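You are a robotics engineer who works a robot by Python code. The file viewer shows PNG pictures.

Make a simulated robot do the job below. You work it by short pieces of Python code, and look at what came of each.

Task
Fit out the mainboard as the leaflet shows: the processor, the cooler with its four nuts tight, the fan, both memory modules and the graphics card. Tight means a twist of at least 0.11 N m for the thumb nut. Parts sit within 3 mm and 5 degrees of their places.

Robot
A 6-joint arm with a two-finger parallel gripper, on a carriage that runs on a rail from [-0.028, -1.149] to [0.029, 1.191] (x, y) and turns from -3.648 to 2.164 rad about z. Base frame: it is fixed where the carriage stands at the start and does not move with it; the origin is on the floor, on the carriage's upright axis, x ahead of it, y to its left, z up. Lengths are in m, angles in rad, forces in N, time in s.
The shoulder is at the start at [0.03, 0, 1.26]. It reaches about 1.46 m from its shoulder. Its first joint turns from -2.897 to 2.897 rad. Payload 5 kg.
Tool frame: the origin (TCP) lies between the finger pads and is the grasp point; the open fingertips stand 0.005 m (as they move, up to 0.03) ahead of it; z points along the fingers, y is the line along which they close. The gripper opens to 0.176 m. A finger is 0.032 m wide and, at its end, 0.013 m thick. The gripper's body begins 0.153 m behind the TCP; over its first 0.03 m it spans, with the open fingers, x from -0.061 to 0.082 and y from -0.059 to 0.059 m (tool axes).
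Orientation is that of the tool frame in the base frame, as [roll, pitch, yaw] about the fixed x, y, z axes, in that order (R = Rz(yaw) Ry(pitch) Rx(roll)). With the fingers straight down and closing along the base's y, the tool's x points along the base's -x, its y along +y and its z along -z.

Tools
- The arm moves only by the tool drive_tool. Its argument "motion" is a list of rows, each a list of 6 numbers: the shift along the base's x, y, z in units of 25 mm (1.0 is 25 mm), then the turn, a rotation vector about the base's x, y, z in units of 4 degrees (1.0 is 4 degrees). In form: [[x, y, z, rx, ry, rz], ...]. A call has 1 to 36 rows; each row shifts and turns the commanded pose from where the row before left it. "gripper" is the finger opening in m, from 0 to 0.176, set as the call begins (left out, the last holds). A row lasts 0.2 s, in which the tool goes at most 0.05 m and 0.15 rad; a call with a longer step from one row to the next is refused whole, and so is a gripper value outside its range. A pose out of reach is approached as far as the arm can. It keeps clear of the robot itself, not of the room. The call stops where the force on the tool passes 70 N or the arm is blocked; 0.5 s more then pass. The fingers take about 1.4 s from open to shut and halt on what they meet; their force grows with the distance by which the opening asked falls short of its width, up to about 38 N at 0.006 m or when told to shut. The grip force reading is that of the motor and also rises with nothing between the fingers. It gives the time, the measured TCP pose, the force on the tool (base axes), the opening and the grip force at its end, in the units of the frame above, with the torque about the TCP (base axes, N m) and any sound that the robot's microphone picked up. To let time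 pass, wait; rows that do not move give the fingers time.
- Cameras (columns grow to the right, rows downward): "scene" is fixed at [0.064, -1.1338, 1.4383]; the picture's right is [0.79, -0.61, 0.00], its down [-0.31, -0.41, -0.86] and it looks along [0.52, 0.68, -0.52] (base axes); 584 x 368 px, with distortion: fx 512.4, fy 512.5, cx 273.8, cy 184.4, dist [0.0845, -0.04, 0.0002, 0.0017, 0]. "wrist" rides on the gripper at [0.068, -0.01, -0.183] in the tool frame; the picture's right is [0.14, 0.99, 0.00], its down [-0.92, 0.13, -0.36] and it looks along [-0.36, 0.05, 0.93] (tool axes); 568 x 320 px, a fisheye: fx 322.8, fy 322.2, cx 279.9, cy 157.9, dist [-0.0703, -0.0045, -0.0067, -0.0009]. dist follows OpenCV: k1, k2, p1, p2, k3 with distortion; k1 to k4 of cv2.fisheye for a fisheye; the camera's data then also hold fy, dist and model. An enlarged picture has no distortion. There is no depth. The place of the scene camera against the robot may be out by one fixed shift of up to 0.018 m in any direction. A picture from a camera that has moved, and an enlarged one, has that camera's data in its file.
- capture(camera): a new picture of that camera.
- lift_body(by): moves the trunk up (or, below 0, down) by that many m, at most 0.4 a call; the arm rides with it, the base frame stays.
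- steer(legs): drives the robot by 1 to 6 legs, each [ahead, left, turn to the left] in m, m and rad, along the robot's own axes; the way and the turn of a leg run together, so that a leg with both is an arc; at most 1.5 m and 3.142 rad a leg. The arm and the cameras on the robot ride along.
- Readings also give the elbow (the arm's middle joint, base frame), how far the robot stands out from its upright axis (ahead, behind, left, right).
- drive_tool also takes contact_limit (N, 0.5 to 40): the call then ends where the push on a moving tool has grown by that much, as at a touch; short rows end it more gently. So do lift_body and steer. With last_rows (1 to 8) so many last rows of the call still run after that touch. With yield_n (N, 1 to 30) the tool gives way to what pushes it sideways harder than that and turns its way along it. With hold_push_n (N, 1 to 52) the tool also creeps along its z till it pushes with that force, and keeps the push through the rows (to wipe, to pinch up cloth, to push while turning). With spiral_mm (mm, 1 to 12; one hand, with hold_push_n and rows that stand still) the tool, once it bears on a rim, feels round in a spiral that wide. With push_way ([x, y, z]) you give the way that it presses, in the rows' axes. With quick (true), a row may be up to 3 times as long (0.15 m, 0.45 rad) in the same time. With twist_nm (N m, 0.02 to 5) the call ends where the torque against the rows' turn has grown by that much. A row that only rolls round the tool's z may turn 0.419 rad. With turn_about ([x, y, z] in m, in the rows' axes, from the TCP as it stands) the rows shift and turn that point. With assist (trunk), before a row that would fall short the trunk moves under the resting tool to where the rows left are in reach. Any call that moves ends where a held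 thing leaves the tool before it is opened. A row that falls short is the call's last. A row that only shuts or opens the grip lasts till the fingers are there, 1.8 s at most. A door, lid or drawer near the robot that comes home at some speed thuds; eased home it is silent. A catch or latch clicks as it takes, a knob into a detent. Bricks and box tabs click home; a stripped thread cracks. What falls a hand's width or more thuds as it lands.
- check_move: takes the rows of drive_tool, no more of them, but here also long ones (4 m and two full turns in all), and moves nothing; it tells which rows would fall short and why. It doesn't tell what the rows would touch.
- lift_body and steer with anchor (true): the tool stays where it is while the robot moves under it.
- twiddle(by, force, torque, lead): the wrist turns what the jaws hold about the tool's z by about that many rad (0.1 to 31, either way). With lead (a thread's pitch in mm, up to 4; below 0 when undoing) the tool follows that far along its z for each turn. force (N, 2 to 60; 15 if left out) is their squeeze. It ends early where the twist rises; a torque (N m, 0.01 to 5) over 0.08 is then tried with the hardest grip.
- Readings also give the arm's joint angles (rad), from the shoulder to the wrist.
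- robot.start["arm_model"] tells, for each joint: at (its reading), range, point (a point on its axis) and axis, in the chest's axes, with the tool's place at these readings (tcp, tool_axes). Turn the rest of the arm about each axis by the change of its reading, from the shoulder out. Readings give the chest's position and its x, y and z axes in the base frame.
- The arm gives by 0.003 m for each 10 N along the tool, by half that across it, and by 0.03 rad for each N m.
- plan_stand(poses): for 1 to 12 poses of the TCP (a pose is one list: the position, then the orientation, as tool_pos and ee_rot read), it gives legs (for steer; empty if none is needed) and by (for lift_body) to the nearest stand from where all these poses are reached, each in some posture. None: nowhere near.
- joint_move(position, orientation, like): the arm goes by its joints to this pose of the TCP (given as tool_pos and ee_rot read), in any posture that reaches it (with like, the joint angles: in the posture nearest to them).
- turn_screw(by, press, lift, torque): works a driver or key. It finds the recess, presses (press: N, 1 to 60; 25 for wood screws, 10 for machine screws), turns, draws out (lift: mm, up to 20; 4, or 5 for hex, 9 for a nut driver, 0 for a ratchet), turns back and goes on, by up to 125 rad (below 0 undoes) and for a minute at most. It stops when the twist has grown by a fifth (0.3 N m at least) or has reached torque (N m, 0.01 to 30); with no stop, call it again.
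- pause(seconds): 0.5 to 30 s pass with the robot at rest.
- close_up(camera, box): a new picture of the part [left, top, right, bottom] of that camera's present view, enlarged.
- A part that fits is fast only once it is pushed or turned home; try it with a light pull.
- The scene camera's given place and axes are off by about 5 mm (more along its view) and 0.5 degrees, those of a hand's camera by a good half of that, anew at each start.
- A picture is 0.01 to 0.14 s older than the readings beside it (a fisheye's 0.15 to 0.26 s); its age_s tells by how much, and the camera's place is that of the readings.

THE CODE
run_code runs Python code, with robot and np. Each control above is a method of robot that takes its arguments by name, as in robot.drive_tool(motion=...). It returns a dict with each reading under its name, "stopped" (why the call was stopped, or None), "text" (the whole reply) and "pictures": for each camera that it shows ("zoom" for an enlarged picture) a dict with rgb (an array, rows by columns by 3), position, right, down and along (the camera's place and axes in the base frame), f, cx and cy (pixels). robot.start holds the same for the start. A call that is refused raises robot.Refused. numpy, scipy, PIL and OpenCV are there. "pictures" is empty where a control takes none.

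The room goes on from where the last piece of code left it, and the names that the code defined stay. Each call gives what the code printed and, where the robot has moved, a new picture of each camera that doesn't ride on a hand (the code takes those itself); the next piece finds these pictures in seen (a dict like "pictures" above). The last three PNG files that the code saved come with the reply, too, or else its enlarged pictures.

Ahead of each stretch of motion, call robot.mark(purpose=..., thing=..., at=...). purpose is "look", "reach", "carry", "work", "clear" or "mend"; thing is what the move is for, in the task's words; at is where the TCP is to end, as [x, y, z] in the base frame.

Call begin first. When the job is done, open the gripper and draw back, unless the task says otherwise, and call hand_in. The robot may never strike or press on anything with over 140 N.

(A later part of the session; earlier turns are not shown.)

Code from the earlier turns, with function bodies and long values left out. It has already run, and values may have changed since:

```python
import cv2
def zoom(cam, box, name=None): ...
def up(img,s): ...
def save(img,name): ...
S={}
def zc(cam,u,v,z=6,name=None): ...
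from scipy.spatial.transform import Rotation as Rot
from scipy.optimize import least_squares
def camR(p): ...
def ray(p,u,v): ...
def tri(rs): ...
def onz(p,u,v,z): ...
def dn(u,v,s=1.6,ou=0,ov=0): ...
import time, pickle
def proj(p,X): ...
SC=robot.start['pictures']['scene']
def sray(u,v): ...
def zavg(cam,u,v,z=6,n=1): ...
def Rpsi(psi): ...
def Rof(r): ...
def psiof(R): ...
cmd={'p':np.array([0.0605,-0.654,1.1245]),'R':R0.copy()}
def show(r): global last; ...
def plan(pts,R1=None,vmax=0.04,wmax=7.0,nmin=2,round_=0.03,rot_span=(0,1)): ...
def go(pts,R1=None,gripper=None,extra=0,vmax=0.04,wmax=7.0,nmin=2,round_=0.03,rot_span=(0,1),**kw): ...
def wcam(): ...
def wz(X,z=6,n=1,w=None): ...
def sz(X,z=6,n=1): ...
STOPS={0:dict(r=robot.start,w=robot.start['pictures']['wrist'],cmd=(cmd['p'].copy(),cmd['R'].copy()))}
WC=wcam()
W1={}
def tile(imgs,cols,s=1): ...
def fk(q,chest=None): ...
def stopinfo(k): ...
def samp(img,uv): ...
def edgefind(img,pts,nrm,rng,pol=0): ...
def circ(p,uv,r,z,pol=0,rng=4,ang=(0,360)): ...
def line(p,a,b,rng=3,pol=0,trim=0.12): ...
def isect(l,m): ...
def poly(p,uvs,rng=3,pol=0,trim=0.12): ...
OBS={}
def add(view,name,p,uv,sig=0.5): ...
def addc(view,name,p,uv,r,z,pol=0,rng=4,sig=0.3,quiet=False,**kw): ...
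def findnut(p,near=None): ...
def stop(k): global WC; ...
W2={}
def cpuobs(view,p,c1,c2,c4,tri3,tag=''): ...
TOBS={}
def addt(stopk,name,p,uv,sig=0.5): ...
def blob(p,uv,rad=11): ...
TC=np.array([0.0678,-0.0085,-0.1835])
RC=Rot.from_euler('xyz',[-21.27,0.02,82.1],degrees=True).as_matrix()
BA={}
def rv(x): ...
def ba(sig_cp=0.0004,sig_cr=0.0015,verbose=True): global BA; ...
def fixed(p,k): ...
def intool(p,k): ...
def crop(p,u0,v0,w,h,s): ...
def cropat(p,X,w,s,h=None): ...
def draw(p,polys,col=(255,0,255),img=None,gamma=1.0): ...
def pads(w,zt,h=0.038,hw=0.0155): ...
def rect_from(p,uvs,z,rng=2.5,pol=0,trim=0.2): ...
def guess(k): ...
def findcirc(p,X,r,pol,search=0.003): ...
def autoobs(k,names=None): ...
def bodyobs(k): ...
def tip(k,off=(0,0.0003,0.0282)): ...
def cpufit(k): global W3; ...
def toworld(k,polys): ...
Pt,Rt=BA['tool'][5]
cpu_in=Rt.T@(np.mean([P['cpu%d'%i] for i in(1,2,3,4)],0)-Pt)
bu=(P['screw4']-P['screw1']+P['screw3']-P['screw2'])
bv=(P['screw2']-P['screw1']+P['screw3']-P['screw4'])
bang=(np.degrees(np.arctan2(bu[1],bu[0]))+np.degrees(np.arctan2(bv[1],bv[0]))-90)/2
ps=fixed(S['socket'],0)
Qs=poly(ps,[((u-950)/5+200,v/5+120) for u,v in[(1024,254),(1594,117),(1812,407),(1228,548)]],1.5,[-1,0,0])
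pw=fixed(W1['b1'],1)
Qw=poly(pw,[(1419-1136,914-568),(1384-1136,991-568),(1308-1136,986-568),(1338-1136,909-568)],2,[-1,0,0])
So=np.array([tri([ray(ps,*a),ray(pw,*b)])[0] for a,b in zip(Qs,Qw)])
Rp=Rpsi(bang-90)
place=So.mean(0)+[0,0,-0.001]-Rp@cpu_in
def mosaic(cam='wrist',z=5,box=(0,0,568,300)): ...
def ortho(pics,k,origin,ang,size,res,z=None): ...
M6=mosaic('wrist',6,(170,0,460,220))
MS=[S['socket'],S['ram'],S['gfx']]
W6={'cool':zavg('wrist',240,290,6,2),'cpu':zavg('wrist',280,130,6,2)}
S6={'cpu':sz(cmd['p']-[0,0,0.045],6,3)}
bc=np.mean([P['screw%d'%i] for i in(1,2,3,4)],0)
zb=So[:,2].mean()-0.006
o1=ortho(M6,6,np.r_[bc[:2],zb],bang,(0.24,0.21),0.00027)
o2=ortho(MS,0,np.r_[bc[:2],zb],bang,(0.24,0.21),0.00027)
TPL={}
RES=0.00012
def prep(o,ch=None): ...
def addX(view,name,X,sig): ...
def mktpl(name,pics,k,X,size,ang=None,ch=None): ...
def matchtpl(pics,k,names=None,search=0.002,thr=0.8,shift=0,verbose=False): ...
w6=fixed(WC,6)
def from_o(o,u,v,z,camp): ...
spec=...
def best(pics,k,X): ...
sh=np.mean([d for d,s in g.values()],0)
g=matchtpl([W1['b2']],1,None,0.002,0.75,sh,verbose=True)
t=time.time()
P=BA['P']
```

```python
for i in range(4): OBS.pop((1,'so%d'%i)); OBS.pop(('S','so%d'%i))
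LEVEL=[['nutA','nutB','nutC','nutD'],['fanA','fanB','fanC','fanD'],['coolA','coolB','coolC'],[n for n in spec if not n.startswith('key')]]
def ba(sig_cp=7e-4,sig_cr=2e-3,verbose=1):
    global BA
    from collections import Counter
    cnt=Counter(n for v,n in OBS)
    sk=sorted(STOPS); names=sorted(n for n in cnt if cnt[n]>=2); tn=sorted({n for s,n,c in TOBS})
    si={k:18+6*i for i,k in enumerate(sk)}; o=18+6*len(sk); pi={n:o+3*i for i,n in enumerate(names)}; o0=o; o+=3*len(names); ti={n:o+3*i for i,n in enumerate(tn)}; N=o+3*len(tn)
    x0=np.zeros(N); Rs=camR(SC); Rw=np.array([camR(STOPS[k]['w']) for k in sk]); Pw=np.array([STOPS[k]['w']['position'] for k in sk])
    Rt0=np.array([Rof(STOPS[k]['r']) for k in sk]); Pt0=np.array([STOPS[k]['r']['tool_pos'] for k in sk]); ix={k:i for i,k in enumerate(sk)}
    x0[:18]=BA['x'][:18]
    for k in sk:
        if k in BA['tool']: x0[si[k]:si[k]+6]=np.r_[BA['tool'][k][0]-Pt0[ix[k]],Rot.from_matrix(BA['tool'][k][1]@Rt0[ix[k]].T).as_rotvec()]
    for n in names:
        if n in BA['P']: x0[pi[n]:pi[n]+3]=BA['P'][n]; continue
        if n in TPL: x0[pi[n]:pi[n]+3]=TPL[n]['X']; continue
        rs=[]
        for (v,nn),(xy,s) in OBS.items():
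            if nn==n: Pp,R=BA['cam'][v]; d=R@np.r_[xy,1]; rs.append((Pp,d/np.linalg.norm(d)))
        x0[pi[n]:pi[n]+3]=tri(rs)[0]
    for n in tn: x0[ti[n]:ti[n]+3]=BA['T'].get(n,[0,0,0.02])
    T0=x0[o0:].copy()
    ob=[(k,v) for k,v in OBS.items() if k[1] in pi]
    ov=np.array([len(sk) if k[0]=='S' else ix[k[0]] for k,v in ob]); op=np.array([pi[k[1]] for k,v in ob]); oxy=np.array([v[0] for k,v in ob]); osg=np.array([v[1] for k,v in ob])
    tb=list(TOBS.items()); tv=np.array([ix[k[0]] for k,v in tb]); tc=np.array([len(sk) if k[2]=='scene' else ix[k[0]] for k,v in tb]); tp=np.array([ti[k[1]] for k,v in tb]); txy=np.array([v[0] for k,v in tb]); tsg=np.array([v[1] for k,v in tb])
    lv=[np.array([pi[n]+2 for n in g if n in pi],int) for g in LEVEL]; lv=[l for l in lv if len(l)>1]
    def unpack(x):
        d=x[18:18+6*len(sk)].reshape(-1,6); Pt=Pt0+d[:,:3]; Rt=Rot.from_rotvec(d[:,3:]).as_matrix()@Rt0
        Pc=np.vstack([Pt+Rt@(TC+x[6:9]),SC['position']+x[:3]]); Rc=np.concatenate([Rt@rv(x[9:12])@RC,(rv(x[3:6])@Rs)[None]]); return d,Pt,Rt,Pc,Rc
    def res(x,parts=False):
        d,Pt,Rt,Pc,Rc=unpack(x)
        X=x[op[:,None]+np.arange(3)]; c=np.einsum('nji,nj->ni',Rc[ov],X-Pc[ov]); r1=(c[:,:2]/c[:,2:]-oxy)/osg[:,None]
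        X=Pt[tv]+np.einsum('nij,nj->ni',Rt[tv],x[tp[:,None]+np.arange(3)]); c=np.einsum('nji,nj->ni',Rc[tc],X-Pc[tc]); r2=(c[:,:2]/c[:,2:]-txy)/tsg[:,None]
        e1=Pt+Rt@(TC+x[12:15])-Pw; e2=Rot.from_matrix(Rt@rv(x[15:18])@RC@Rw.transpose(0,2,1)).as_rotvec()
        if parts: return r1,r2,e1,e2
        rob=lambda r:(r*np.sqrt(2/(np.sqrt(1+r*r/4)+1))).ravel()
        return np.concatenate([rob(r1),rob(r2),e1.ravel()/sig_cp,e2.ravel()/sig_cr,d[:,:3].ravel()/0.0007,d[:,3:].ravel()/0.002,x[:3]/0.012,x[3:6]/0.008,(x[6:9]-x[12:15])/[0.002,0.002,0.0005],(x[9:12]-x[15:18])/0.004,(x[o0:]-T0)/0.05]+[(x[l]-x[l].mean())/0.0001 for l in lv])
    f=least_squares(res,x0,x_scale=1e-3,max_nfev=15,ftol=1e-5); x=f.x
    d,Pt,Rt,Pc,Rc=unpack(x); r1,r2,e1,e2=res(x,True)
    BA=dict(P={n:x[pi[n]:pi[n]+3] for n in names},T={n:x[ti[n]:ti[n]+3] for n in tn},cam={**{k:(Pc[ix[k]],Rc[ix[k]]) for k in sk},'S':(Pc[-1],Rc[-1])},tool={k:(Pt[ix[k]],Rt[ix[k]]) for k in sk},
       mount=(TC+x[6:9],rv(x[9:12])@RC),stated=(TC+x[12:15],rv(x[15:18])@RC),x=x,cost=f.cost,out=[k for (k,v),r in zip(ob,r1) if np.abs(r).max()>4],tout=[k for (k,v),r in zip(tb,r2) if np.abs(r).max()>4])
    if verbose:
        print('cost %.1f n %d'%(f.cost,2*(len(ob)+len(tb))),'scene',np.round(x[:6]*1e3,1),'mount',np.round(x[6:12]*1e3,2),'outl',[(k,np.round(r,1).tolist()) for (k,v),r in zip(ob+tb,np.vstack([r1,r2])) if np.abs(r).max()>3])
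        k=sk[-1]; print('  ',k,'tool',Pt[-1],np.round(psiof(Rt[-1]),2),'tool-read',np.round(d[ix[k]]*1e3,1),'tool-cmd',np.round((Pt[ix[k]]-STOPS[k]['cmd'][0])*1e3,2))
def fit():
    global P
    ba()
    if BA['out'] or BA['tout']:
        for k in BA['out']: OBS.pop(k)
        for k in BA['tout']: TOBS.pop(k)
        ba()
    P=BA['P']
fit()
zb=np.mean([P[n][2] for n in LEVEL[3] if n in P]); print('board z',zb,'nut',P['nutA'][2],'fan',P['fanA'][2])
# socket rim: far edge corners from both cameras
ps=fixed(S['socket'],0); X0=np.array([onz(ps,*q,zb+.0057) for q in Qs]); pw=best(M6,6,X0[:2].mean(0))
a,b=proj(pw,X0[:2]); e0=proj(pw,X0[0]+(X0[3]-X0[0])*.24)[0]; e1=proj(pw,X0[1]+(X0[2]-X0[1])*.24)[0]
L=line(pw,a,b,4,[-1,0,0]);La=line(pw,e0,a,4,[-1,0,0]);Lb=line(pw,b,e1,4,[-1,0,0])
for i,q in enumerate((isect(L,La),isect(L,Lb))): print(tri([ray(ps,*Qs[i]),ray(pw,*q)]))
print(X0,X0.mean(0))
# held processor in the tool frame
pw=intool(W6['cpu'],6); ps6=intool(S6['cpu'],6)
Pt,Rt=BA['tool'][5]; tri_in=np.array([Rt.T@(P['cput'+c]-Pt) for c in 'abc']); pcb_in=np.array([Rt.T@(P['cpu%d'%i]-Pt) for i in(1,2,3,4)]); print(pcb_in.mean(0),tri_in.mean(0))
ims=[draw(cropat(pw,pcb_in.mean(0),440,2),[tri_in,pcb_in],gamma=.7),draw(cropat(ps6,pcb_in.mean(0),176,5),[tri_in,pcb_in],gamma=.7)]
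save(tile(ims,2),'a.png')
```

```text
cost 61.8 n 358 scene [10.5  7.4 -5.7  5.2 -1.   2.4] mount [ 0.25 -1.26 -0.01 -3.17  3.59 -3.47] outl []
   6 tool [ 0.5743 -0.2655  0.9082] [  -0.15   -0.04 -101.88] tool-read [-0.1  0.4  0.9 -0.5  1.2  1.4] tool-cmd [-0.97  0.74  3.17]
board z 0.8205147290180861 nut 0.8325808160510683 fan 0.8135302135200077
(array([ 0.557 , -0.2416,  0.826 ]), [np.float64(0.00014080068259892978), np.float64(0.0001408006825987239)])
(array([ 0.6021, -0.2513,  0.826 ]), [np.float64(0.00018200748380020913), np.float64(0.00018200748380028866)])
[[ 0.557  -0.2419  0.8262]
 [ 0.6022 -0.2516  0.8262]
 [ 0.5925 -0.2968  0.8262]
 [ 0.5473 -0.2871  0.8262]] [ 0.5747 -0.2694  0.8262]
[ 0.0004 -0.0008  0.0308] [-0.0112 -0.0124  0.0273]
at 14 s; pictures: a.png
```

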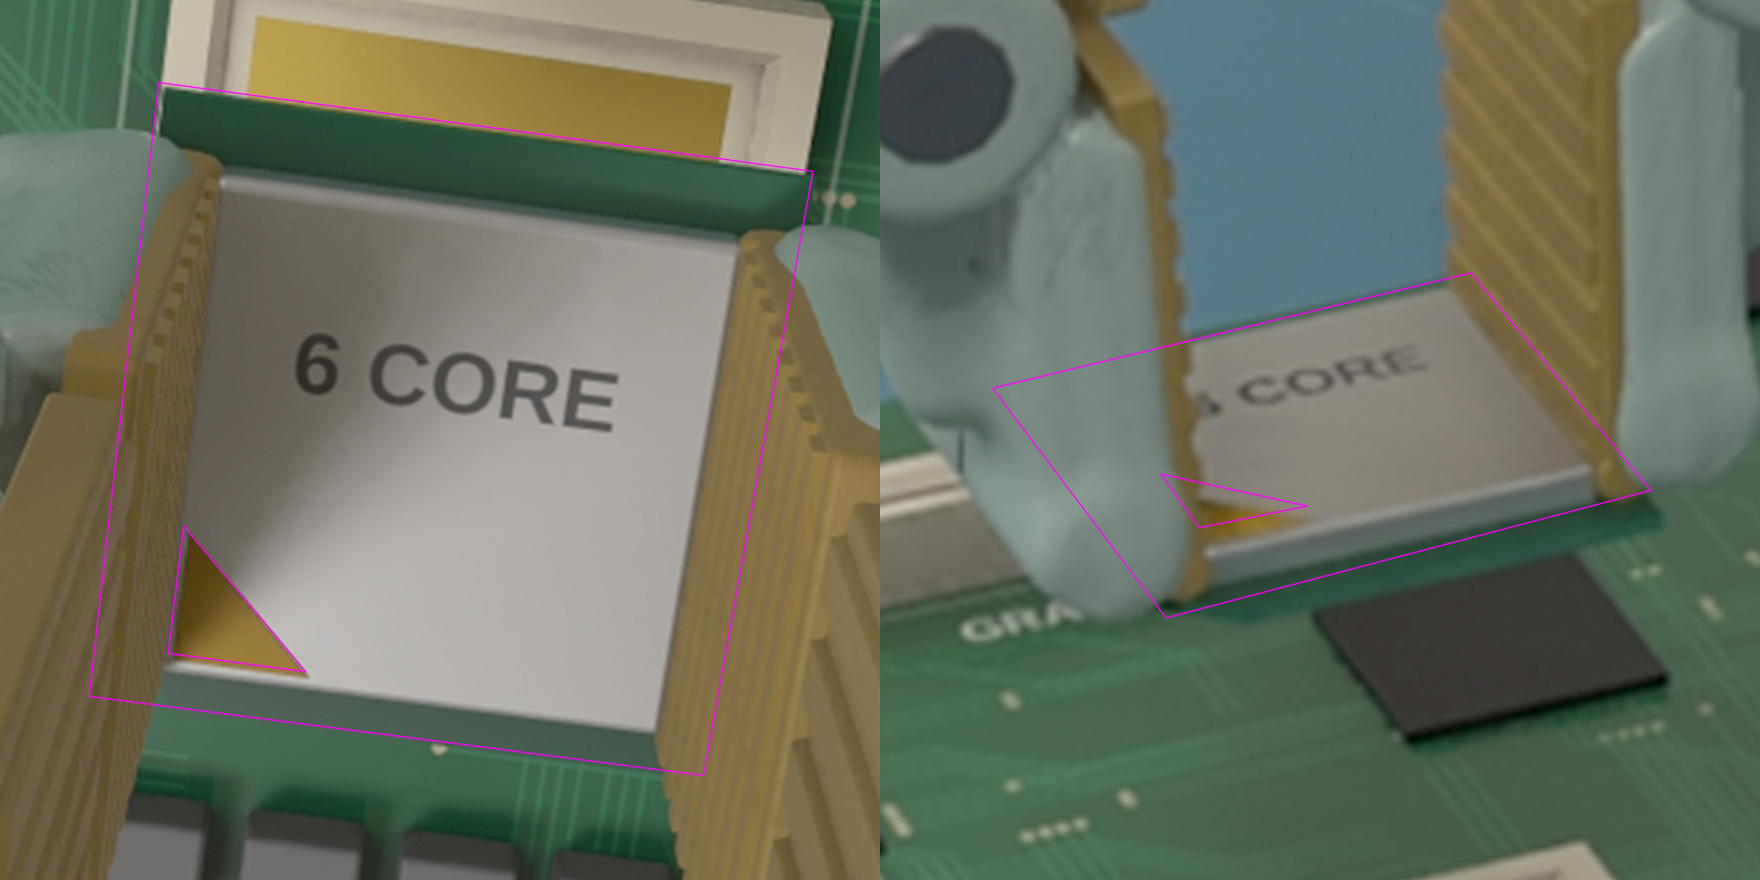

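```python
qa=cropat(pw,pcb_in.mean(0),440,2);qb=cropat(ps6,pcb_in.mean(0),176,5)
for a,b in(((310,679),(1312,522)),((657,733),(1590,462)),((738,250),(1447,283)),((175,660),(1205,545))): print(tri([ray(qa,*a),ray(qb,b[0]-880,b[1])]))
print(tri_in)
def sockc():
    ps=fixed(S['socket'],0); zb=np.mean([P[n][2] for n in LEVEL[3] if n in P]); X=np.array([onz(ps,*q,zb+.0055) for q in Qs]); E=np.roll(X,-1,0)-X
    return X,np.mean((np.degrees(np.arctan2(E[:,1],E[:,0]))+45)%90-45)
X0,sang=sockc(); print(X0.mean(0),sang)
cpu_in=pcb_in.mean(0)+[-0.0003,0,0.0003]
d=X0.mean(0)+[0,0,0.007]-tip(6,cpu_in); print(d)
Rp=Rpsi(sang-90)
r=go([cmd['p']+d*[1,1,0.6],cmd['p']+d],Rp,vmax=0.015,round_=0.02)
def boardobs(k,box=(170,0,460,170),search=0.0025):
    guess(k); M=mosaic('wrist',6,box); matchtpl(M,k,None,search,0.85); return M
stop(7); autoobs(7); M7=boardobs(7); fit()
X0,sang=sockc(); print('err',tip(7,cpu_in)-X0.mean(0))
W7={'cpu':zavg('wrist',280,130,6,2)};S7={'cpu':sz(X0.mean(0),6,3)}
ims=[draw(cropat(fixed(W7['cpu'],7),X0.mean(0),440,2),[X0]+toworld(7,[tri_in,pcb_in]),gamma=.7),draw(cropat(fixed(S7['cpu'],7),X0.mean(0),176,5),[X0]+toworld(7,[tri_in,pcb_in]),gamma=.7)]
save(tile(ims,2),'a.png')
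```

```text
(array([-0.0148, -0.0067,  0.0285]), [np.float64(0.000144450846345833), np.float64(0.00014445084634591456)])
(array([-0.0153,  0.0146,  0.0284]), [np.float64(3.733391620426745e-05), np.float64(3.7333916204271816e-05)])
(array([0.0148, 0.0146, 0.0284]), [np.float64(0.00010145542064763998), np.float64(0.00010145542064770564)])
(array([-0.0147, -0.0148,  0.0285]), [np.float64(0.00015999564559966568), np.float64(0.0001599956455996408)])
[[-0.0057 -0.0151  0.0271]
 [-0.0139 -0.0151  0.0274]
 [-0.014  -0.0069  0.0275]]
[ 0.5749 -0.2691  0.826 ] -12.093712770008676
[ 0.0014 -0.0038 -0.044 ]
t 15.5 pos [0.5768, -0.268, 0.8641] cmd [ 0.5767 -0.27    0.861 ] rot [  -0.15    0.11 -101.85] F [0.2, -1.0, 0.3] T [-0.01, 0.04, 0.02] w 0.0305 gf 22.4 stop None
   > joints allow a turn about the tool's z of: [1.745, -4.363]
7 cam in tool [ 0.0694 -0.0091 -0.1822] [-21.3276   0.0654  82.1132] | fk [ 0.5771 -0.2686  0.8617] [  -0.0836    0.0395 -101.7479]
seen ['coolA']
7 matched ['GRA', 'p1', 'p2', 'p3', 'p4', 'p5', 'p6', 'p7', 'p9', 'p10', 'p11', 'p12', 'p13', 'p14', 'p15', 'p16', 'p17', 'c1', 'c2', 'c3', 'c4', 'key1', 'key2']
cost 69.4 n 412 scene [10.5  7.7 -5.9  5.4 -1.2  1.9] mount [ 0.1  -0.91  0.15 -3.6   3.43 -3.09] outl []
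   7 tool [ 0.5765 -0.2682  0.863 ] [  -0.1     0.04 -101.83] tool-read [-0.3 -0.2 -1.1 -1.4 -0.5  0.3] tool-cmd [-0.22  1.86  2.06]
err [0.0002 0.0008 0.0058]
at 16 s; pictures: scene, a.png
```

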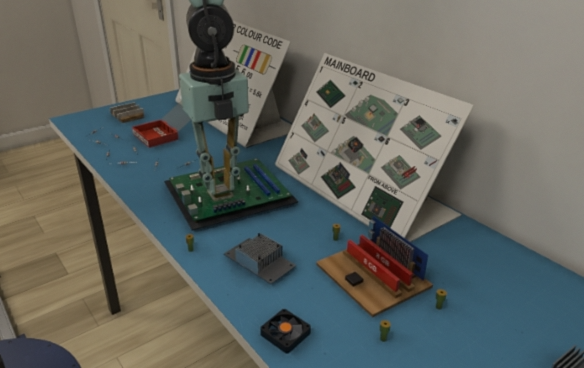

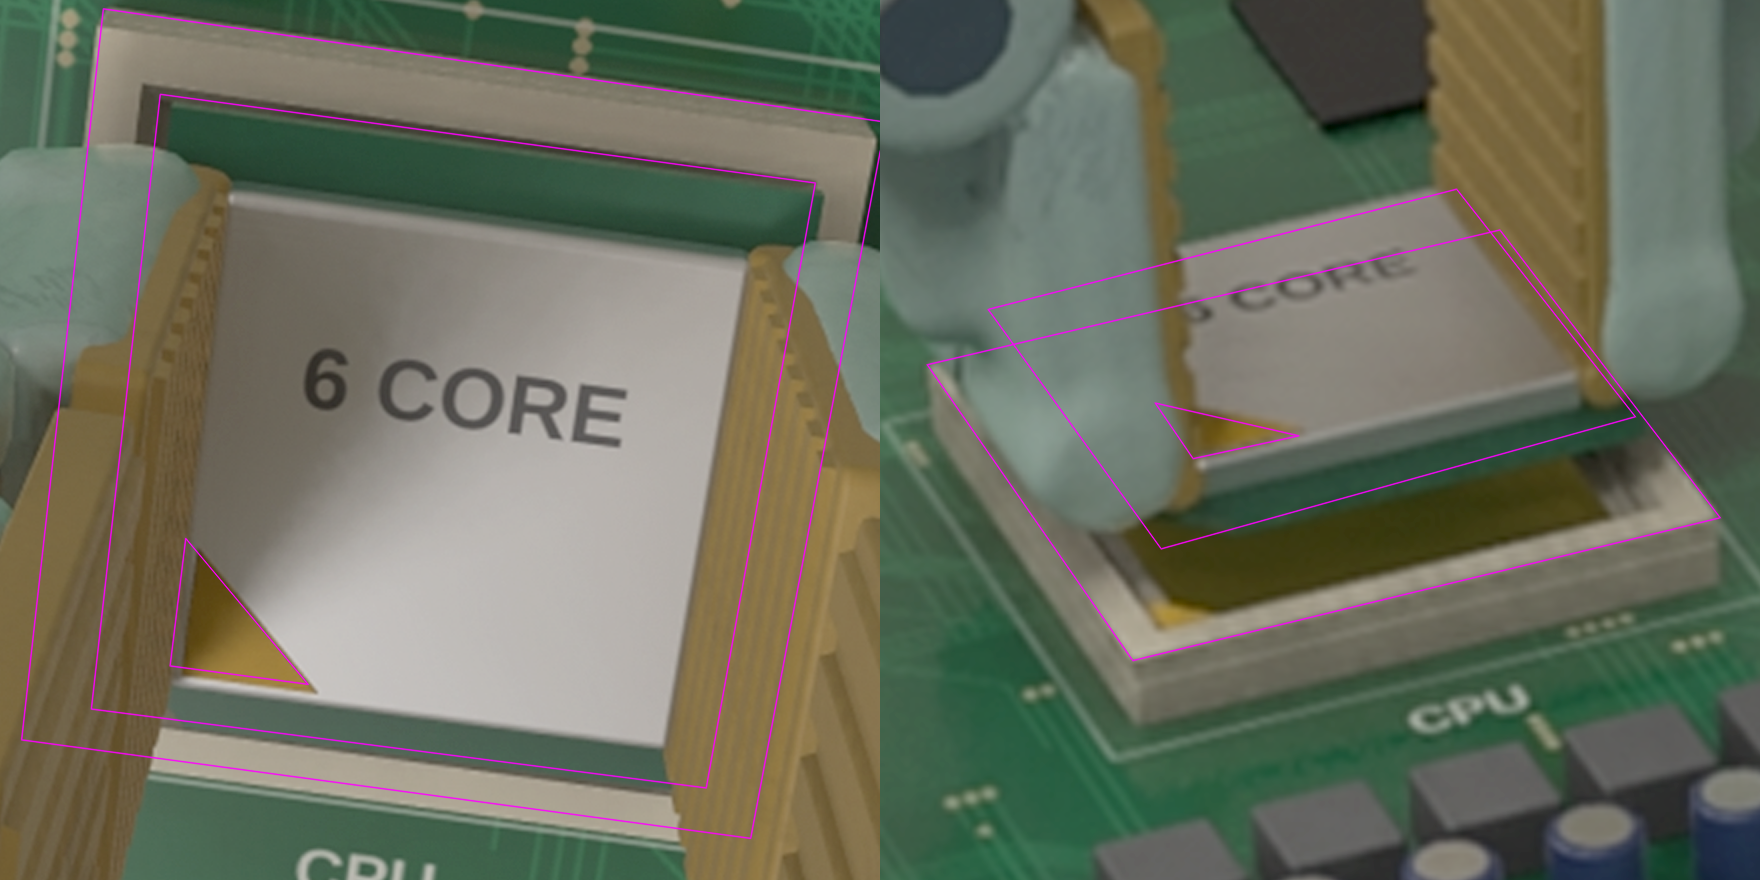

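```python
def uvw(X,org=None):
    a=np.radians(sang); R=np.array([[np.cos(a),np.sin(a),0],[-np.sin(a),np.cos(a),0],[0,0,1]]); return (np.array(X)-(X0.mean(0) if org is None else org))@R.T
def Bw(u):
    a=np.radians(sang); R=np.array([[np.cos(a),np.sin(a),0],[-np.sin(a),np.cos(a),0],[0,0,1]]); return np.array(u)@R
q=cropat(fixed(W7['cpu'],7),X0.mean(0),440,2)
E={}
for n,(a,b,z) in dict(sl=((98,25),(84,140),.826),sr=((874,145),(858,235),.826),sb=((150,760),(680,833),.826),sti=((143,85),(838,180),.826),
                      cl=((170,104),(165,145),.8318),cr=((822,195),(814,240),.8318),ct=((170,102),(822,193),.8306),cb=((160,727),(672,797),.8318)).items():
    l=line(q,a,b,4); E[n]=np.array([uvw(onz(q,*t,z))*1e3 for t in l]); print(n,np.round(E[n][:,:2],2).tolist())
eu=(E['cl'][:,0].mean()+E['cr'][:,0].mean()-E['sl'][:,0].mean()-E['sr'][:,0].mean())/2
sw=(E['sr'][:,0].mean()-E['sl'][:,0].mean())/2
ev=(E['ct'][:,1].mean()+E['cb'][:,1].mean())/2-(E['sb'][:,1].mean()+sw); print(eu,ev)
assert abs(eu)<1.5 and abs(ev)<1.5
d=Bw([-eu/1e3,-ev/1e3,0])
r=go([cmd['p']+d+[0,0,-0.003],cmd['p']+d+[0,0,-0.0080]],vmax=0.0015,round_=0.002,contact_limit=3)
stop(8); M8=boardobs(8,(200,0,400,90)); fit(); X0,sang=sockc(); print('err',uvw(tip(8,cpu_in)))
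W7={'cpu':zavg('wrist',280,130,6,2)};S7={'cpu':sz(X0.mean(0),6,3)}
save(tile([draw(cropat(fixed(W7['cpu'],8),X0.mean(0),500,1.5),[],gamma=.7),draw(cropat(fixed(S7['cpu'],8),X0.mean(0),187,4),[],gamma=.7)],2),'a.png')
```

```text
sl [[-23.38, 22.1], [-23.39, 15.22]]
sr [[22.81, 21.66], [22.81, 16.17]]
sb [[-14.99, -23.75], [18.69, -23.82]]
sti [[-20.3, 19.08], [21.02, 19.07]]
cl [[-18.28, 19.41], [-18.26, 17.0]]
cr [[19.61, 19.57], [19.63, 16.88]]
ct [[-18.41, 19.31], [19.61, 19.61]]
cb [[-14.46, -18.77], [17.08, -18.79]]
0.9638774205546881 1.0249782569694812
t 17.3 pos [0.5749, -0.2724, 0.8582] cmd [ 0.5755 -0.2708  0.853 ] rot [  -0.15    0.11 -101.85] F [1.6, 0.3, 1.5] T [0.05, 0.0, 0.0] w 0.0305 gf 21.9 stop stopped in row 6: the force on the tool changed by as much as was asked; the commanded pose now lies on the row's line, as far along as the tool got
   > joints allow a turn about the tool's z of: [1.745, -4.363]
   > stopped in row 6: the force on the tool changed by as much as was asked; the commanded pose now lies on the row's line, as far along as the tool got
8 cam in tool [ 0.0709 -0.0097 -0.1837] [-21.3659   0.0358  82.1401] | fk [ 0.5743 -0.2712  0.8562] [  -0.1917    0.0786 -101.9195]
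8 matched ['GRA', 'p1', 'p2', 'p3', 'p4', 'p5', 'p7', 'p10', 'p11', 'p14', 'p15', 'p16', 'p17', 'c1', 'c4']
cost 78.9 n 442 scene [10.4  7.8 -6.1  5.8 -1.4  1.9] mount [ 0.45 -1.07  0.11 -4.    3.28 -3.11] outl []
   8 tool [ 0.5751 -0.2709  0.8572] [  -0.11    0.04 -101.83] tool-read [ 0.2  1.5 -1.  -1.3 -0.4  0.3] tool-cmd [-0.43 -0.08  4.25]
err [-0.0006 -0.002  -0.0004]
at 17 s; pictures: scene, a.png
```

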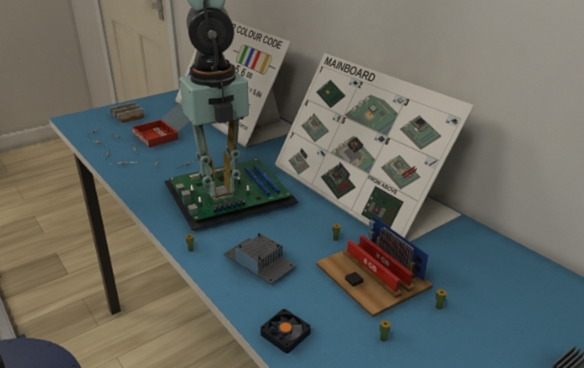

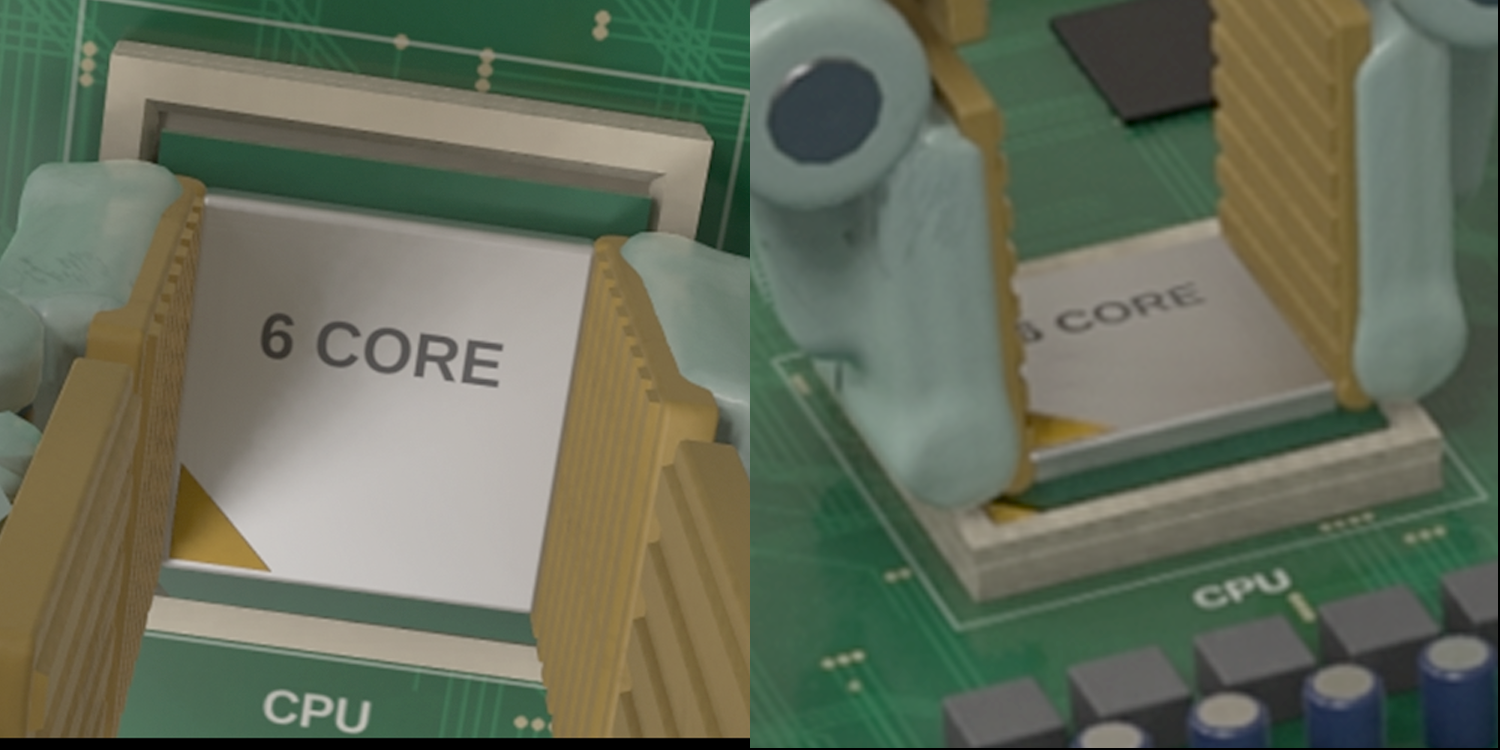

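```python
q=cropat(fixed(W7['cpu'],8),X0.mean(0),500,1.5); qs=cropat(fixed(S7['cpu'],8),X0.mean(0),187,4)
for n,(a,b,z) in dict(sl=((112,58),(100,155),.826),sr=((712,145),(698,235),.826),sb=((146,620),(543,682),.826),sti=((146,99),(670,172),.826),
                      cl=((161,131),(157,158),.826),cr=((650,200),(644,230),.826),ct=((161,129),(650,197),.825),cb=((155,594),(536,645),.826)).items():
    l=line(q,a,b,4); E[n]=np.array([uvw(onz(q,*t,z))*1e3 for t in l]); print(n,np.round(E[n][:,:2],2).tolist())
for a,b in(((271,572),(1118,428)),((530,612),(1337,380)),((592,247),(1218,230))):
    X,e=tri([ray(q,*a),ray(qs,b[0]-750,b[1])]); print(uvw(X)*1e3,e)
for k in STOPS: print(k,np.round((BA['tool'][k][0]-STOPS[k]['cmd'][0])*1e3,2),np.round(Rot.from_matrix(BA['tool'][k][1]@STOPS[k]['cmd'][1].T).as_rotvec()*1e3,1),STOPS[k]['r']['joint angles'],STOPS[k]['r']['chest position'])
```

```text
sl [[-23.39, 21.72], [-23.4, 14.2]]
sr [[22.86, 21.74], [22.86, 14.65]]
sb [[-15.42, -24.15], [17.44, -24.16]]
sti [[-20.33, 19.05], [20.07, 19.06]]
cl [[-18.92, 16.72], [-18.93, 14.6]]
cr [[18.97, 16.83], [19.01, 14.42]]
ct [[-18.98, 16.48], [19.03, 16.73]]
cb [[-14.95, -21.2], [16.34, -21.2]]
[ -6.0467 -15.8336   4.5487] [np.float64(7.064945247436803e-05), np.float64(7.06494524741945e-05)]
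[ 15.0388 -16.3911   4.3906] [np.float64(0.00022975280191883508), np.float64(0.0002297528019186659)]
[14.6722 13.7415  4.5039] [np.float64(9.120288821280876e-05), np.float64(9.120288821249486e-05)]
0 [ 0.27 -0.16  0.14] [-0.9 -0.8  0.8] [1.524, 0.487, 0.0, 2.032, 0.0, 0.623, -1.524] [0.0003, 0.0002, 1.2591]
1 [-0.37  1.41 -0.81] [ 4.4  9.4 -0. ] [1.122, 0.686, 0.0, 1.817, -0.007, 0.644, -0.853] [0.0002, 0.0002, 1.2591]
2 [ 0.38  0.07 -0.5 ] [ 1.2  6.4 -0.9] [0.942, 0.976, 0.0, 1.539, -0.005, 0.63, -0.503] [0.0001, 0.0004, 1.2591]
3 [ 1.91 -0.57  0.12] [-1.5 -3.3 -0.6] [0.939, 1.047, 0.0, 1.531, -0.002, 0.562, -0.492] [0.0002, 0.0002, 1.2591]
4 [0.71 0.33 1.06] [-4.  -0.9 -0. ] [0.939, 1.056, 0.0, 1.539, 0.0, 0.545, -0.494] [0.0003, 0.0002, 1.2591]
5 [0.68 0.13 1.32] [-3.6 -0.7 -0.2] [0.939, 1.056, 0.0, 1.536, 0.0, 0.548, -0.494] [0.0003, 0.0002, 1.2591]
6 [-0.88  0.98  3.74] [0.7 3.3 0. ] [0.454, 0.768, 0.0, 2.206, 0.007, 0.171, 1.316] [0.0005, -0.0, 1.259]
7 [-0.4   1.53  2.33] [1.3 1.9 4.4] [0.457, 0.843, 0.0, 2.192, 0.003, 0.108, 1.316] [0.0004, 0.0002, 1.2591]
8 [-0.43 -0.08  4.25] [1.2 1.7 4.6] [0.463, 0.852, 0.0, 2.192, 0.005, 0.101, 1.311] [0.0003, 0.0002, 1.2591]
at 17 s; pictures: none, as the robot has not moved
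```

```python
def sockc():
    ps=fixed(S['socket'],0); zb=np.mean([P[n][2] for n in LEVEL[3] if n in P]); X=np.array([onz(ps,*q,zb+.00605) for q in Qs]); E=np.roll(X,-1,0)-X
    return X,np.mean((np.degrees(np.arctan2(E[:,1],E[:,0]))+45)%90-45)
cmd['p'][2]=0.8555
d=Bw([-0.00025,0.00045,0])
r=go([cmd['p']+d+[0,0,-0.0005],cmd['p']+d+[0,0,-0.0035]],vmax=0.0008,round_=0.0005,contact_limit=6)
stop(9); M8=boardobs(9,(200,0,400,90)); fit(); X0,sang=sockc(); print('lid top',uvw(tip(9,[0,0,0.0284]))*1e3,uvw(tip(8,[0,0,0.0284]))*1e3)
W7={'cpu':zavg('wrist',280,130,6,2)};S7={'cpu':sz(X0.mean(0),6,3)}
save(tile([draw(cropat(fixed(W7['cpu'],9),X0.mean(0),500,1.5),[],gamma=.7),draw(cropat(fixed(S7['cpu'],9),X0.mean(0),187,4),[],gamma=.7)],2),'a.png')
```

```text
t 18.9 pos [0.5754, -0.2699, 0.8579] cmd [ 0.5754 -0.2703  0.852 ] rot [  -0.03    0.   -101.91] F [-0.6, 0.9, 0.1] T [0.04, 0.0, -0.01] w 0.0305 gf 21.8 stop stopped in row 5: the force on the tool changed by as much as was asked; the commanded pose now lies on the row's line, as far along as the tool got
   > joints allow a turn about the tool's z of: [1.745, -4.363]
   > stopped in row 5: the force on the tool changed by as much as was asked; the commanded pose now lies on the row's line, as far along as the tool got
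9 cam in tool [ 0.0691 -0.0079 -0.1825] [-21.206    0.0628  81.9758] | fk [ 0.5761 -0.2709  0.8563] [  -0.0852    0.033  -101.8056]
9 matched ['GRA', 'p1', 'p2', 'p3', 'p4', 'p5', 'p6', 'p7', 'p10', 'p11', 'p14', 'p15', 'p16', 'p17', 'c1', 'c4']
cost 81.1 n 474 scene [10.4  7.8 -6.1  5.8 -1.4  1.8] mount [ 0.41 -0.96  0.19 -3.97  3.32 -3.16] outl []
   9 tool [ 0.5757 -0.2701  0.8574] [  -0.08    0.01 -101.83] tool-read [ 0.3 -0.2 -0.5  0.4  0.8  1.3] tool-cmd [0.29 0.29 5.39]
lid top [ 0.7958 -0.3405  1.9615] [ 0.3985 -1.1984  1.8346]
at 19 s; pictures: scene, a.png
```

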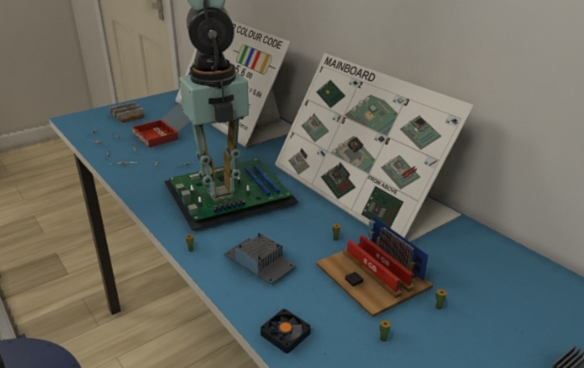

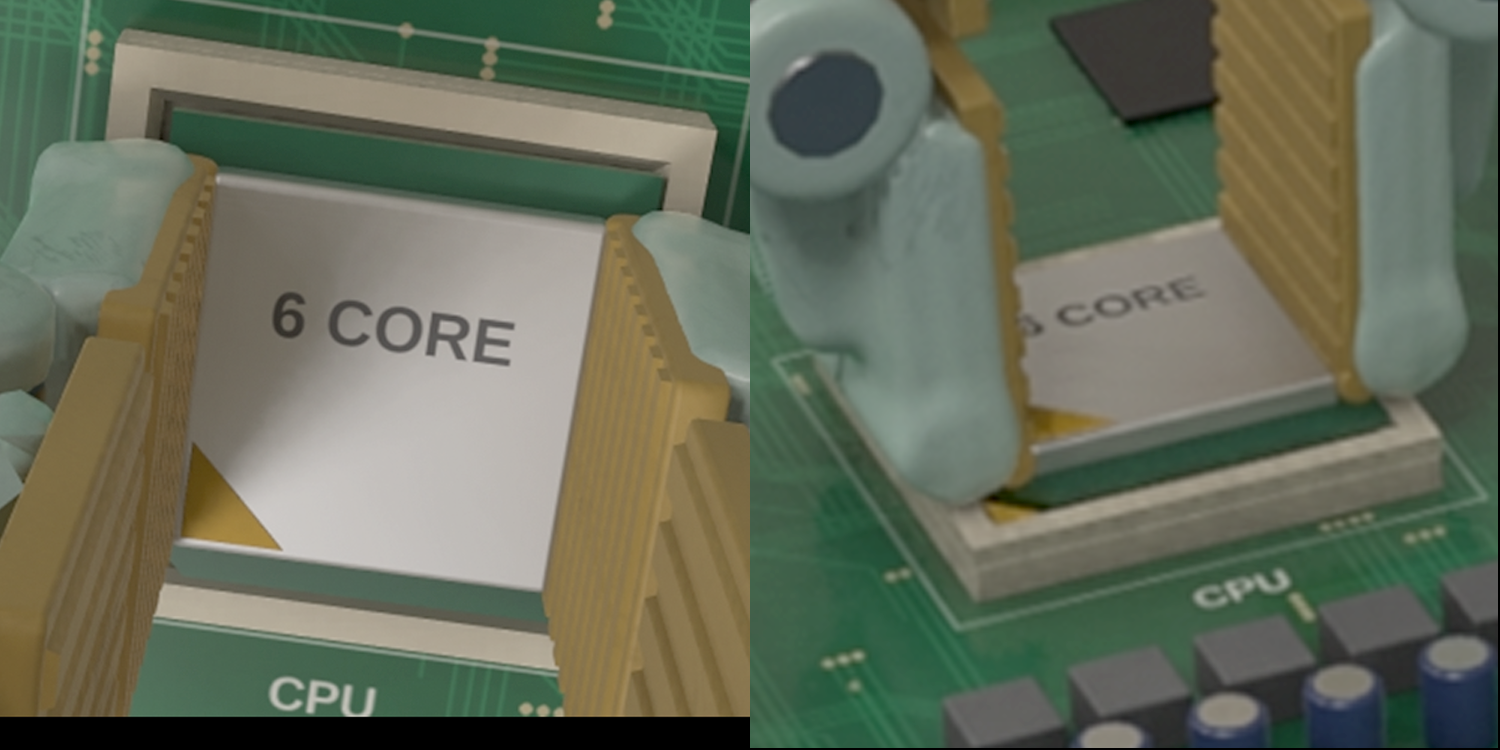

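```python
cmd['p'][2]=0.8553
robot.mark(purpose='clear',thing='processor',at=(cmd['p']+[0,0,0.08]).tolist())
r=robot.drive_tool(motion=[[0]*6],gripper=0.041); show(r)
stop(10); M8=boardobs(10); fit(); X0,sang=sockc()
W7={'cpu':zavg('wrist',280,130,6,2)};S7={'cpu':sz(X0.mean(0),6,3)}
q=cropat(fixed(W7['cpu'],10),X0.mean(0),500,1.5); qs=cropat(fixed(S7['cpu'],10),X0.mean(0),187,4)
save(tile([draw(q,[],gamma=.7),draw(qs,[],gamma=.7)],2),'a.png')
```

```text
t 19.4 pos [0.5747, -0.2692, 0.8574] cmd [ 0.5754 -0.2703  0.8553] rot [  -0.09   -0.06 -101.79] F [-0.2, 0.5, 0.5] T [0.01, 0.01, 0.02] w 0.0404 gf 0.1 stop None
   > mean force: [-0.01, 0.07, -0.01]
   > joints allow a turn about the tool's z of: [1.745, -4.363]
10 cam in tool [ 0.0696 -0.0071 -0.1838] [-21.0983  -0.0109  82.1544] | fk [ 0.5768 -0.2698  0.8564] [  -0.0853    0.0328 -101.8056]
10 matched ['GRA', 'p1', 'p2', 'p3', 'p4', 'p5', 'p7', 'p9', 'p10', 'p11', 'p12', 'p13', 'p14', 'p15', 'p16', 'p17', 'c1', 'c2', 'c3', 'c4', 'key1', 'key2']
cost 87.1 n 518 scene [10.3  7.9 -6.1  5.8 -1.4  1.9] mount [ 0.57 -0.8   0.15 -3.95  3.44 -3.11] outl []
   10 tool [ 0.5761 -0.2692  0.8575] [  -0.05   -0.01 -101.86] tool-read [ 1.4  0.   0.1  0.7 -0.9 -1.2] tool-cmd [0.7  1.15 2.17]
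at 19 s; pictures: scene, a.png
```

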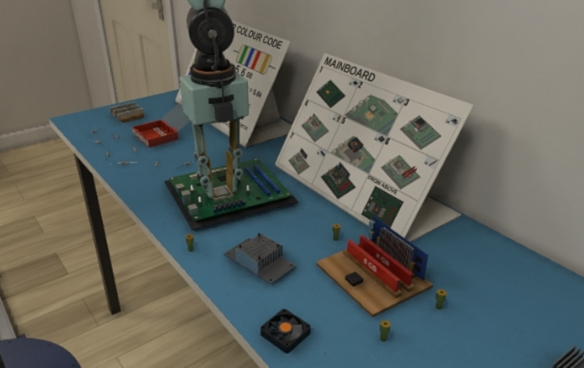

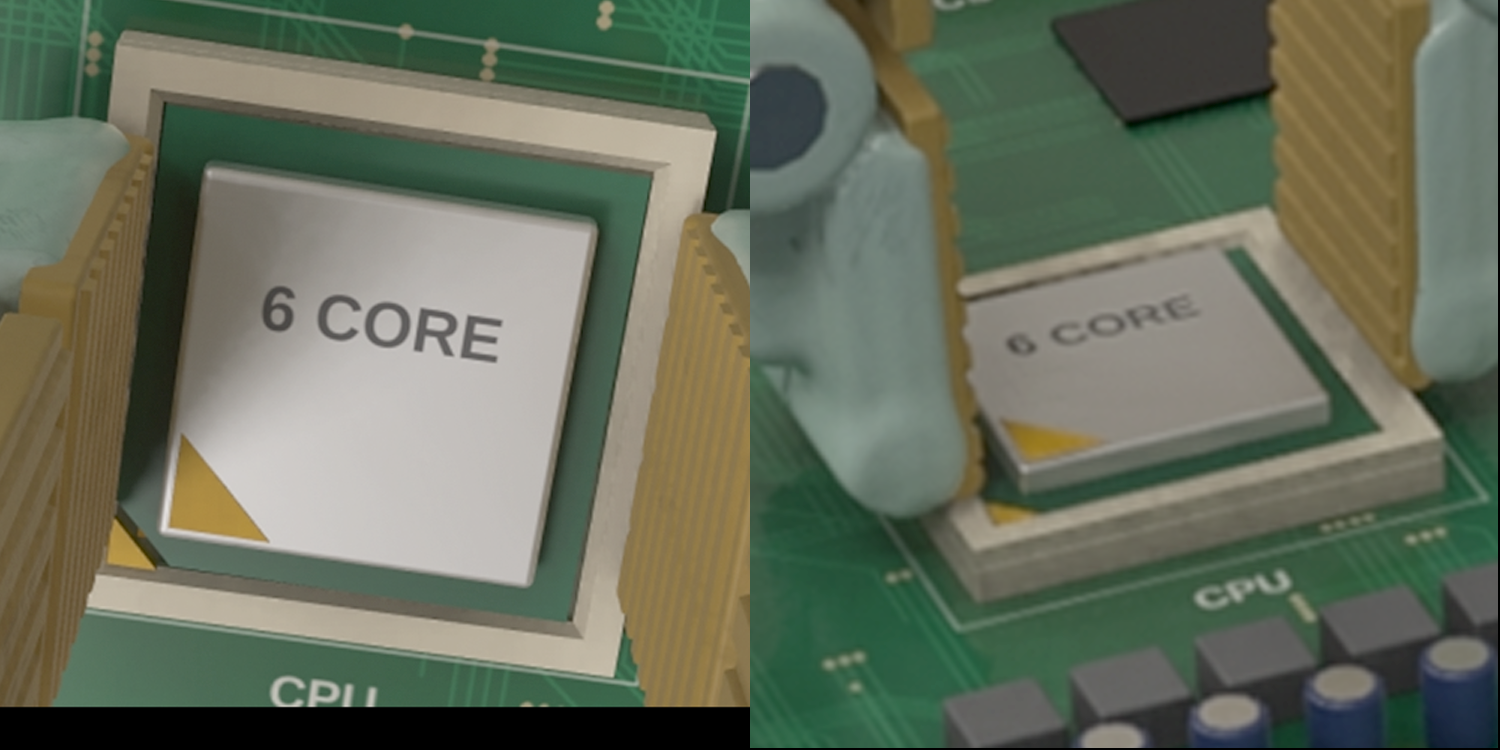

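```python
for a,b in(((270,542),(1107,441)),((183,431),(1000,419)),((530,582),(1327,393)),((594,232),(1217,249))):
    X,e=tri([ray(q,*a),ray(qs,b[0]-750,b[1])]); print('lid',uvw(X)*1e3,np.round(e,5))
zb=np.mean([P[n][2] for n in LEVEL[3] if n in P]); print('zb',zb,X0.mean(0),sang)
ps=fixed(S['socket'],0); w6=fixed(STOPS[6]['w'],6)
cA,cB,cC=P['coolA'],P['coolB'],P['coolC']; cc=(cA+cC)/2; cang=np.degrees(np.arctan2(*(cB-cA)[1::-1])); print(cc,cang,np.linalg.norm(cA-cB),np.linalg.norm(cB-cC))
def frame(c,ang):
    R=Rot.from_euler('z',ang,degrees=True).as_matrix(); return lambda Q:(np.array(Q,float)/1e3)@R.T+c
def rect(a,b,z,c=(0,0)): return [(c[0]+a*i,c[1]+b*j,z) for i,j in((-1,-1),(1,-1),(1,1),(-1,1))]
def ring(x,y,z,r): return [(x+r*np.cos(t),y+r*np.sin(t),z) for t in np.linspace(0,2*np.pi,24,endpoint=False)]
pc=fixed(S['cooler'],0); pw=fixed(W2['coolB'],2); Rc_=Rot.from_euler('z',cang,degrees=True).as_matrix()
for n,a,b in(('fin',(1378,339),(405,697)),('fin',(1616,179),(481,1028)),('peg',(1394,286),(462,727)),('peg',(1571,168),(514,980)),('plate',(1507,545),(153,795)),('plate',(1750,370),(242,1087))):
    X,e=tri([ray(pc,*dn(*a,ou=584)),ray(pw,b[0],b[1]-568)]); print(n,(X-cc)@Rc_*1e3,np.round(e,5))
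Fb=frame(np.r_[X0.mean(0)[:2],zb],sang)
st=[Fb(ring(56*i,28*j,z,r)) for i in(-1,1) for j in(-1,1) for z,r in((12.5,4.2),(22,2))]
a=crop(ps,80,60,440,240,3); b=cropat(best(M6,6,Fb([56,28,15])),Fb([56,28,15]),120,3); c=cropat(best(M6,6,Fb([-56,28,15])),Fb([-56,28,15]),120,3)
save(np.hstack([draw(a,st),np.vstack([draw(b,st),draw(c,st)])]),'a.png')
```

```text
lid [ -6.5571 -14.2008   2.3728] [0.0002 0.0002]
lid [-14.3201  -6.0234   2.2216] [0. 0.]
lid [ 14.7247 -14.7597   2.1965] [0.0001 0.0001]
lid [14.8423 14.4453  2.0168] [0.0001 0.0001]
zb 0.8209723646247664 [ 0.5749 -0.2693  0.827 ] -12.123093005421172
[ 0.52   -0.494   0.8057] -80.20234166240103 0.11218177391886414 0.05609847422896468
fin [ 29.1515 -33.732   29.249 ] [0. 0.]
fin [28.491  34.2022 28.4738] [0.0001 0.0001]
peg [ 24.4602 -24.8228  34.4344] [0.0004 0.0004]
peg [24.4063 25.3049 34.174 ] [0.0002 0.0002]
plate [ 63.1284 -34.5391  -0.9844] [0. 0.]
plate [62.7814 35.6698 -1.6957] [0.0003 0.0003]
at 19 s; pictures: a.png
```

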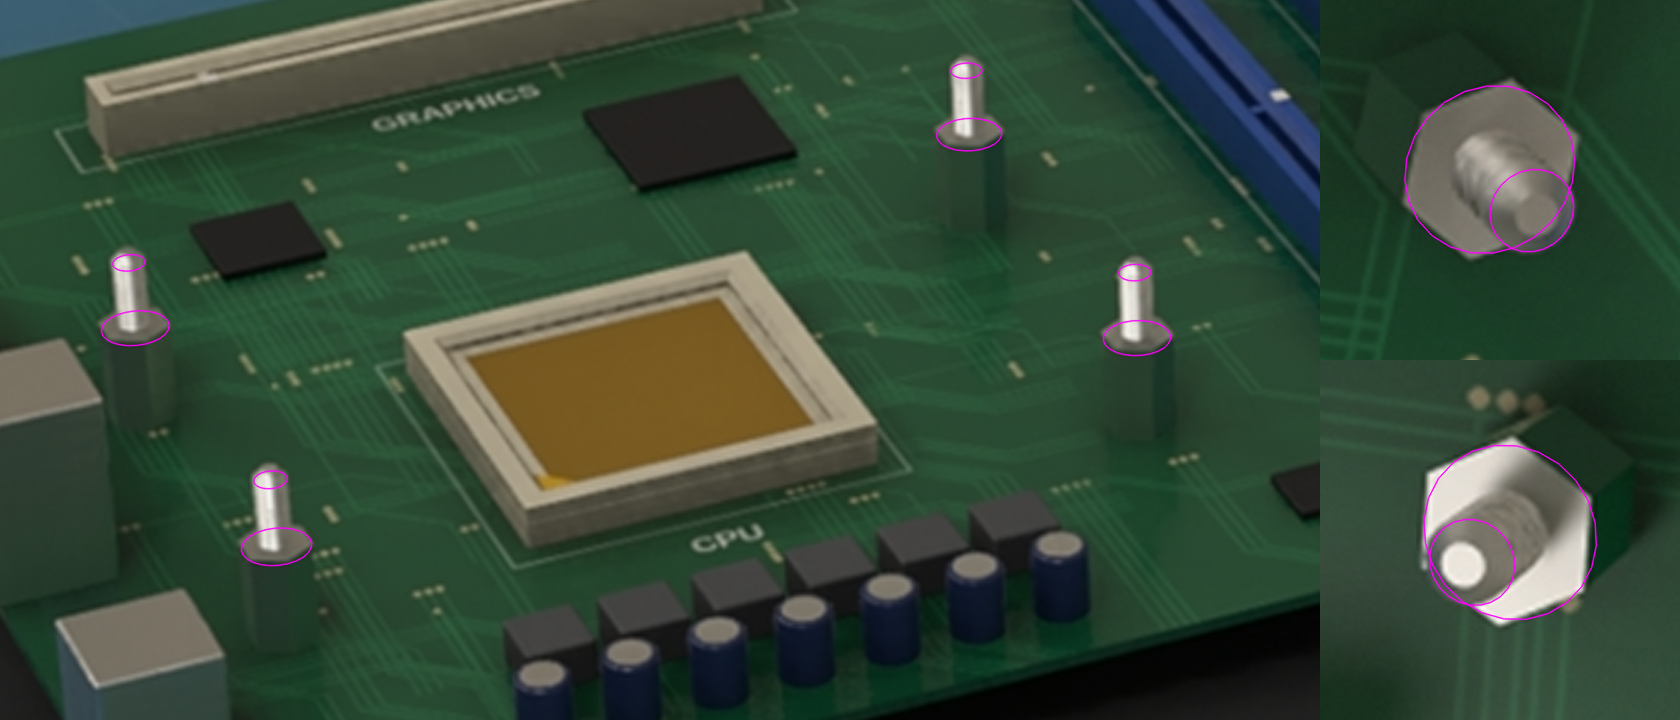

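```python
tgt=np.r_[cc[:2],0.842]
robot.mark(purpose='reach',thing='cooler',at=tgt.tolist())
r=go([np.r_[cmd['p'][:2],0.925],np.r_[cc[:2],0.925],tgt],Rpsi(cang),gripper=0.088,vmax=0.03,round_=0.045,rot_span=(0.12,0.8))
stop(11); autoobs(11); bodyobs(11); fit(); cc=(P['coolA']+P['coolC'])/2
Pt,Rt=BA['tool'][11]; print('cooler in tool',Rt.T@(cc-Pt))
save(up(WC['rgb'],1.5),'a.png')
```

```text
t 22.7 pos [0.5201, -0.4933, 0.8443] cmd [ 0.52  -0.494  0.842] rot [ -0.02   0.11 -80.31] F [0.2, -0.2, 0.3] T [-0.01, 0.02, 0.03] w 0.0886 gf 0.2 stop None
   > joints allow a turn about the tool's z of: [2.443, -3.665]
11 cam in tool [ 0.0696 -0.0093 -0.1833] [-21.303    0.0228  82.0269] | fk [ 0.5198 -0.4943  0.8438] [ -0.0189   0.0975 -80.3727]
seen ['fanC', 'fanD', 'fanO', 'coolA', 'coolB', 'coolC', 'nutC']
body ['bs0']
cost 101.2 n 534 scene [10.2  8.3 -5.6  5.3 -1.3  1.8] mount [ 0.59 -0.66  0.16 -3.3   3.54 -3.12] outl []
   11 tool [ 0.5197 -0.4937  0.8441] [ -0.2    0.12 -80.31] tool-read [-0.4 -0.4 -0.2 -0.4  3.  -0.1] tool-cmd [-0.32  0.29  2.11]
cooler in tool [-0.0003  0.0004  0.0384]
at 23 s; pictures: scene, a.png
```

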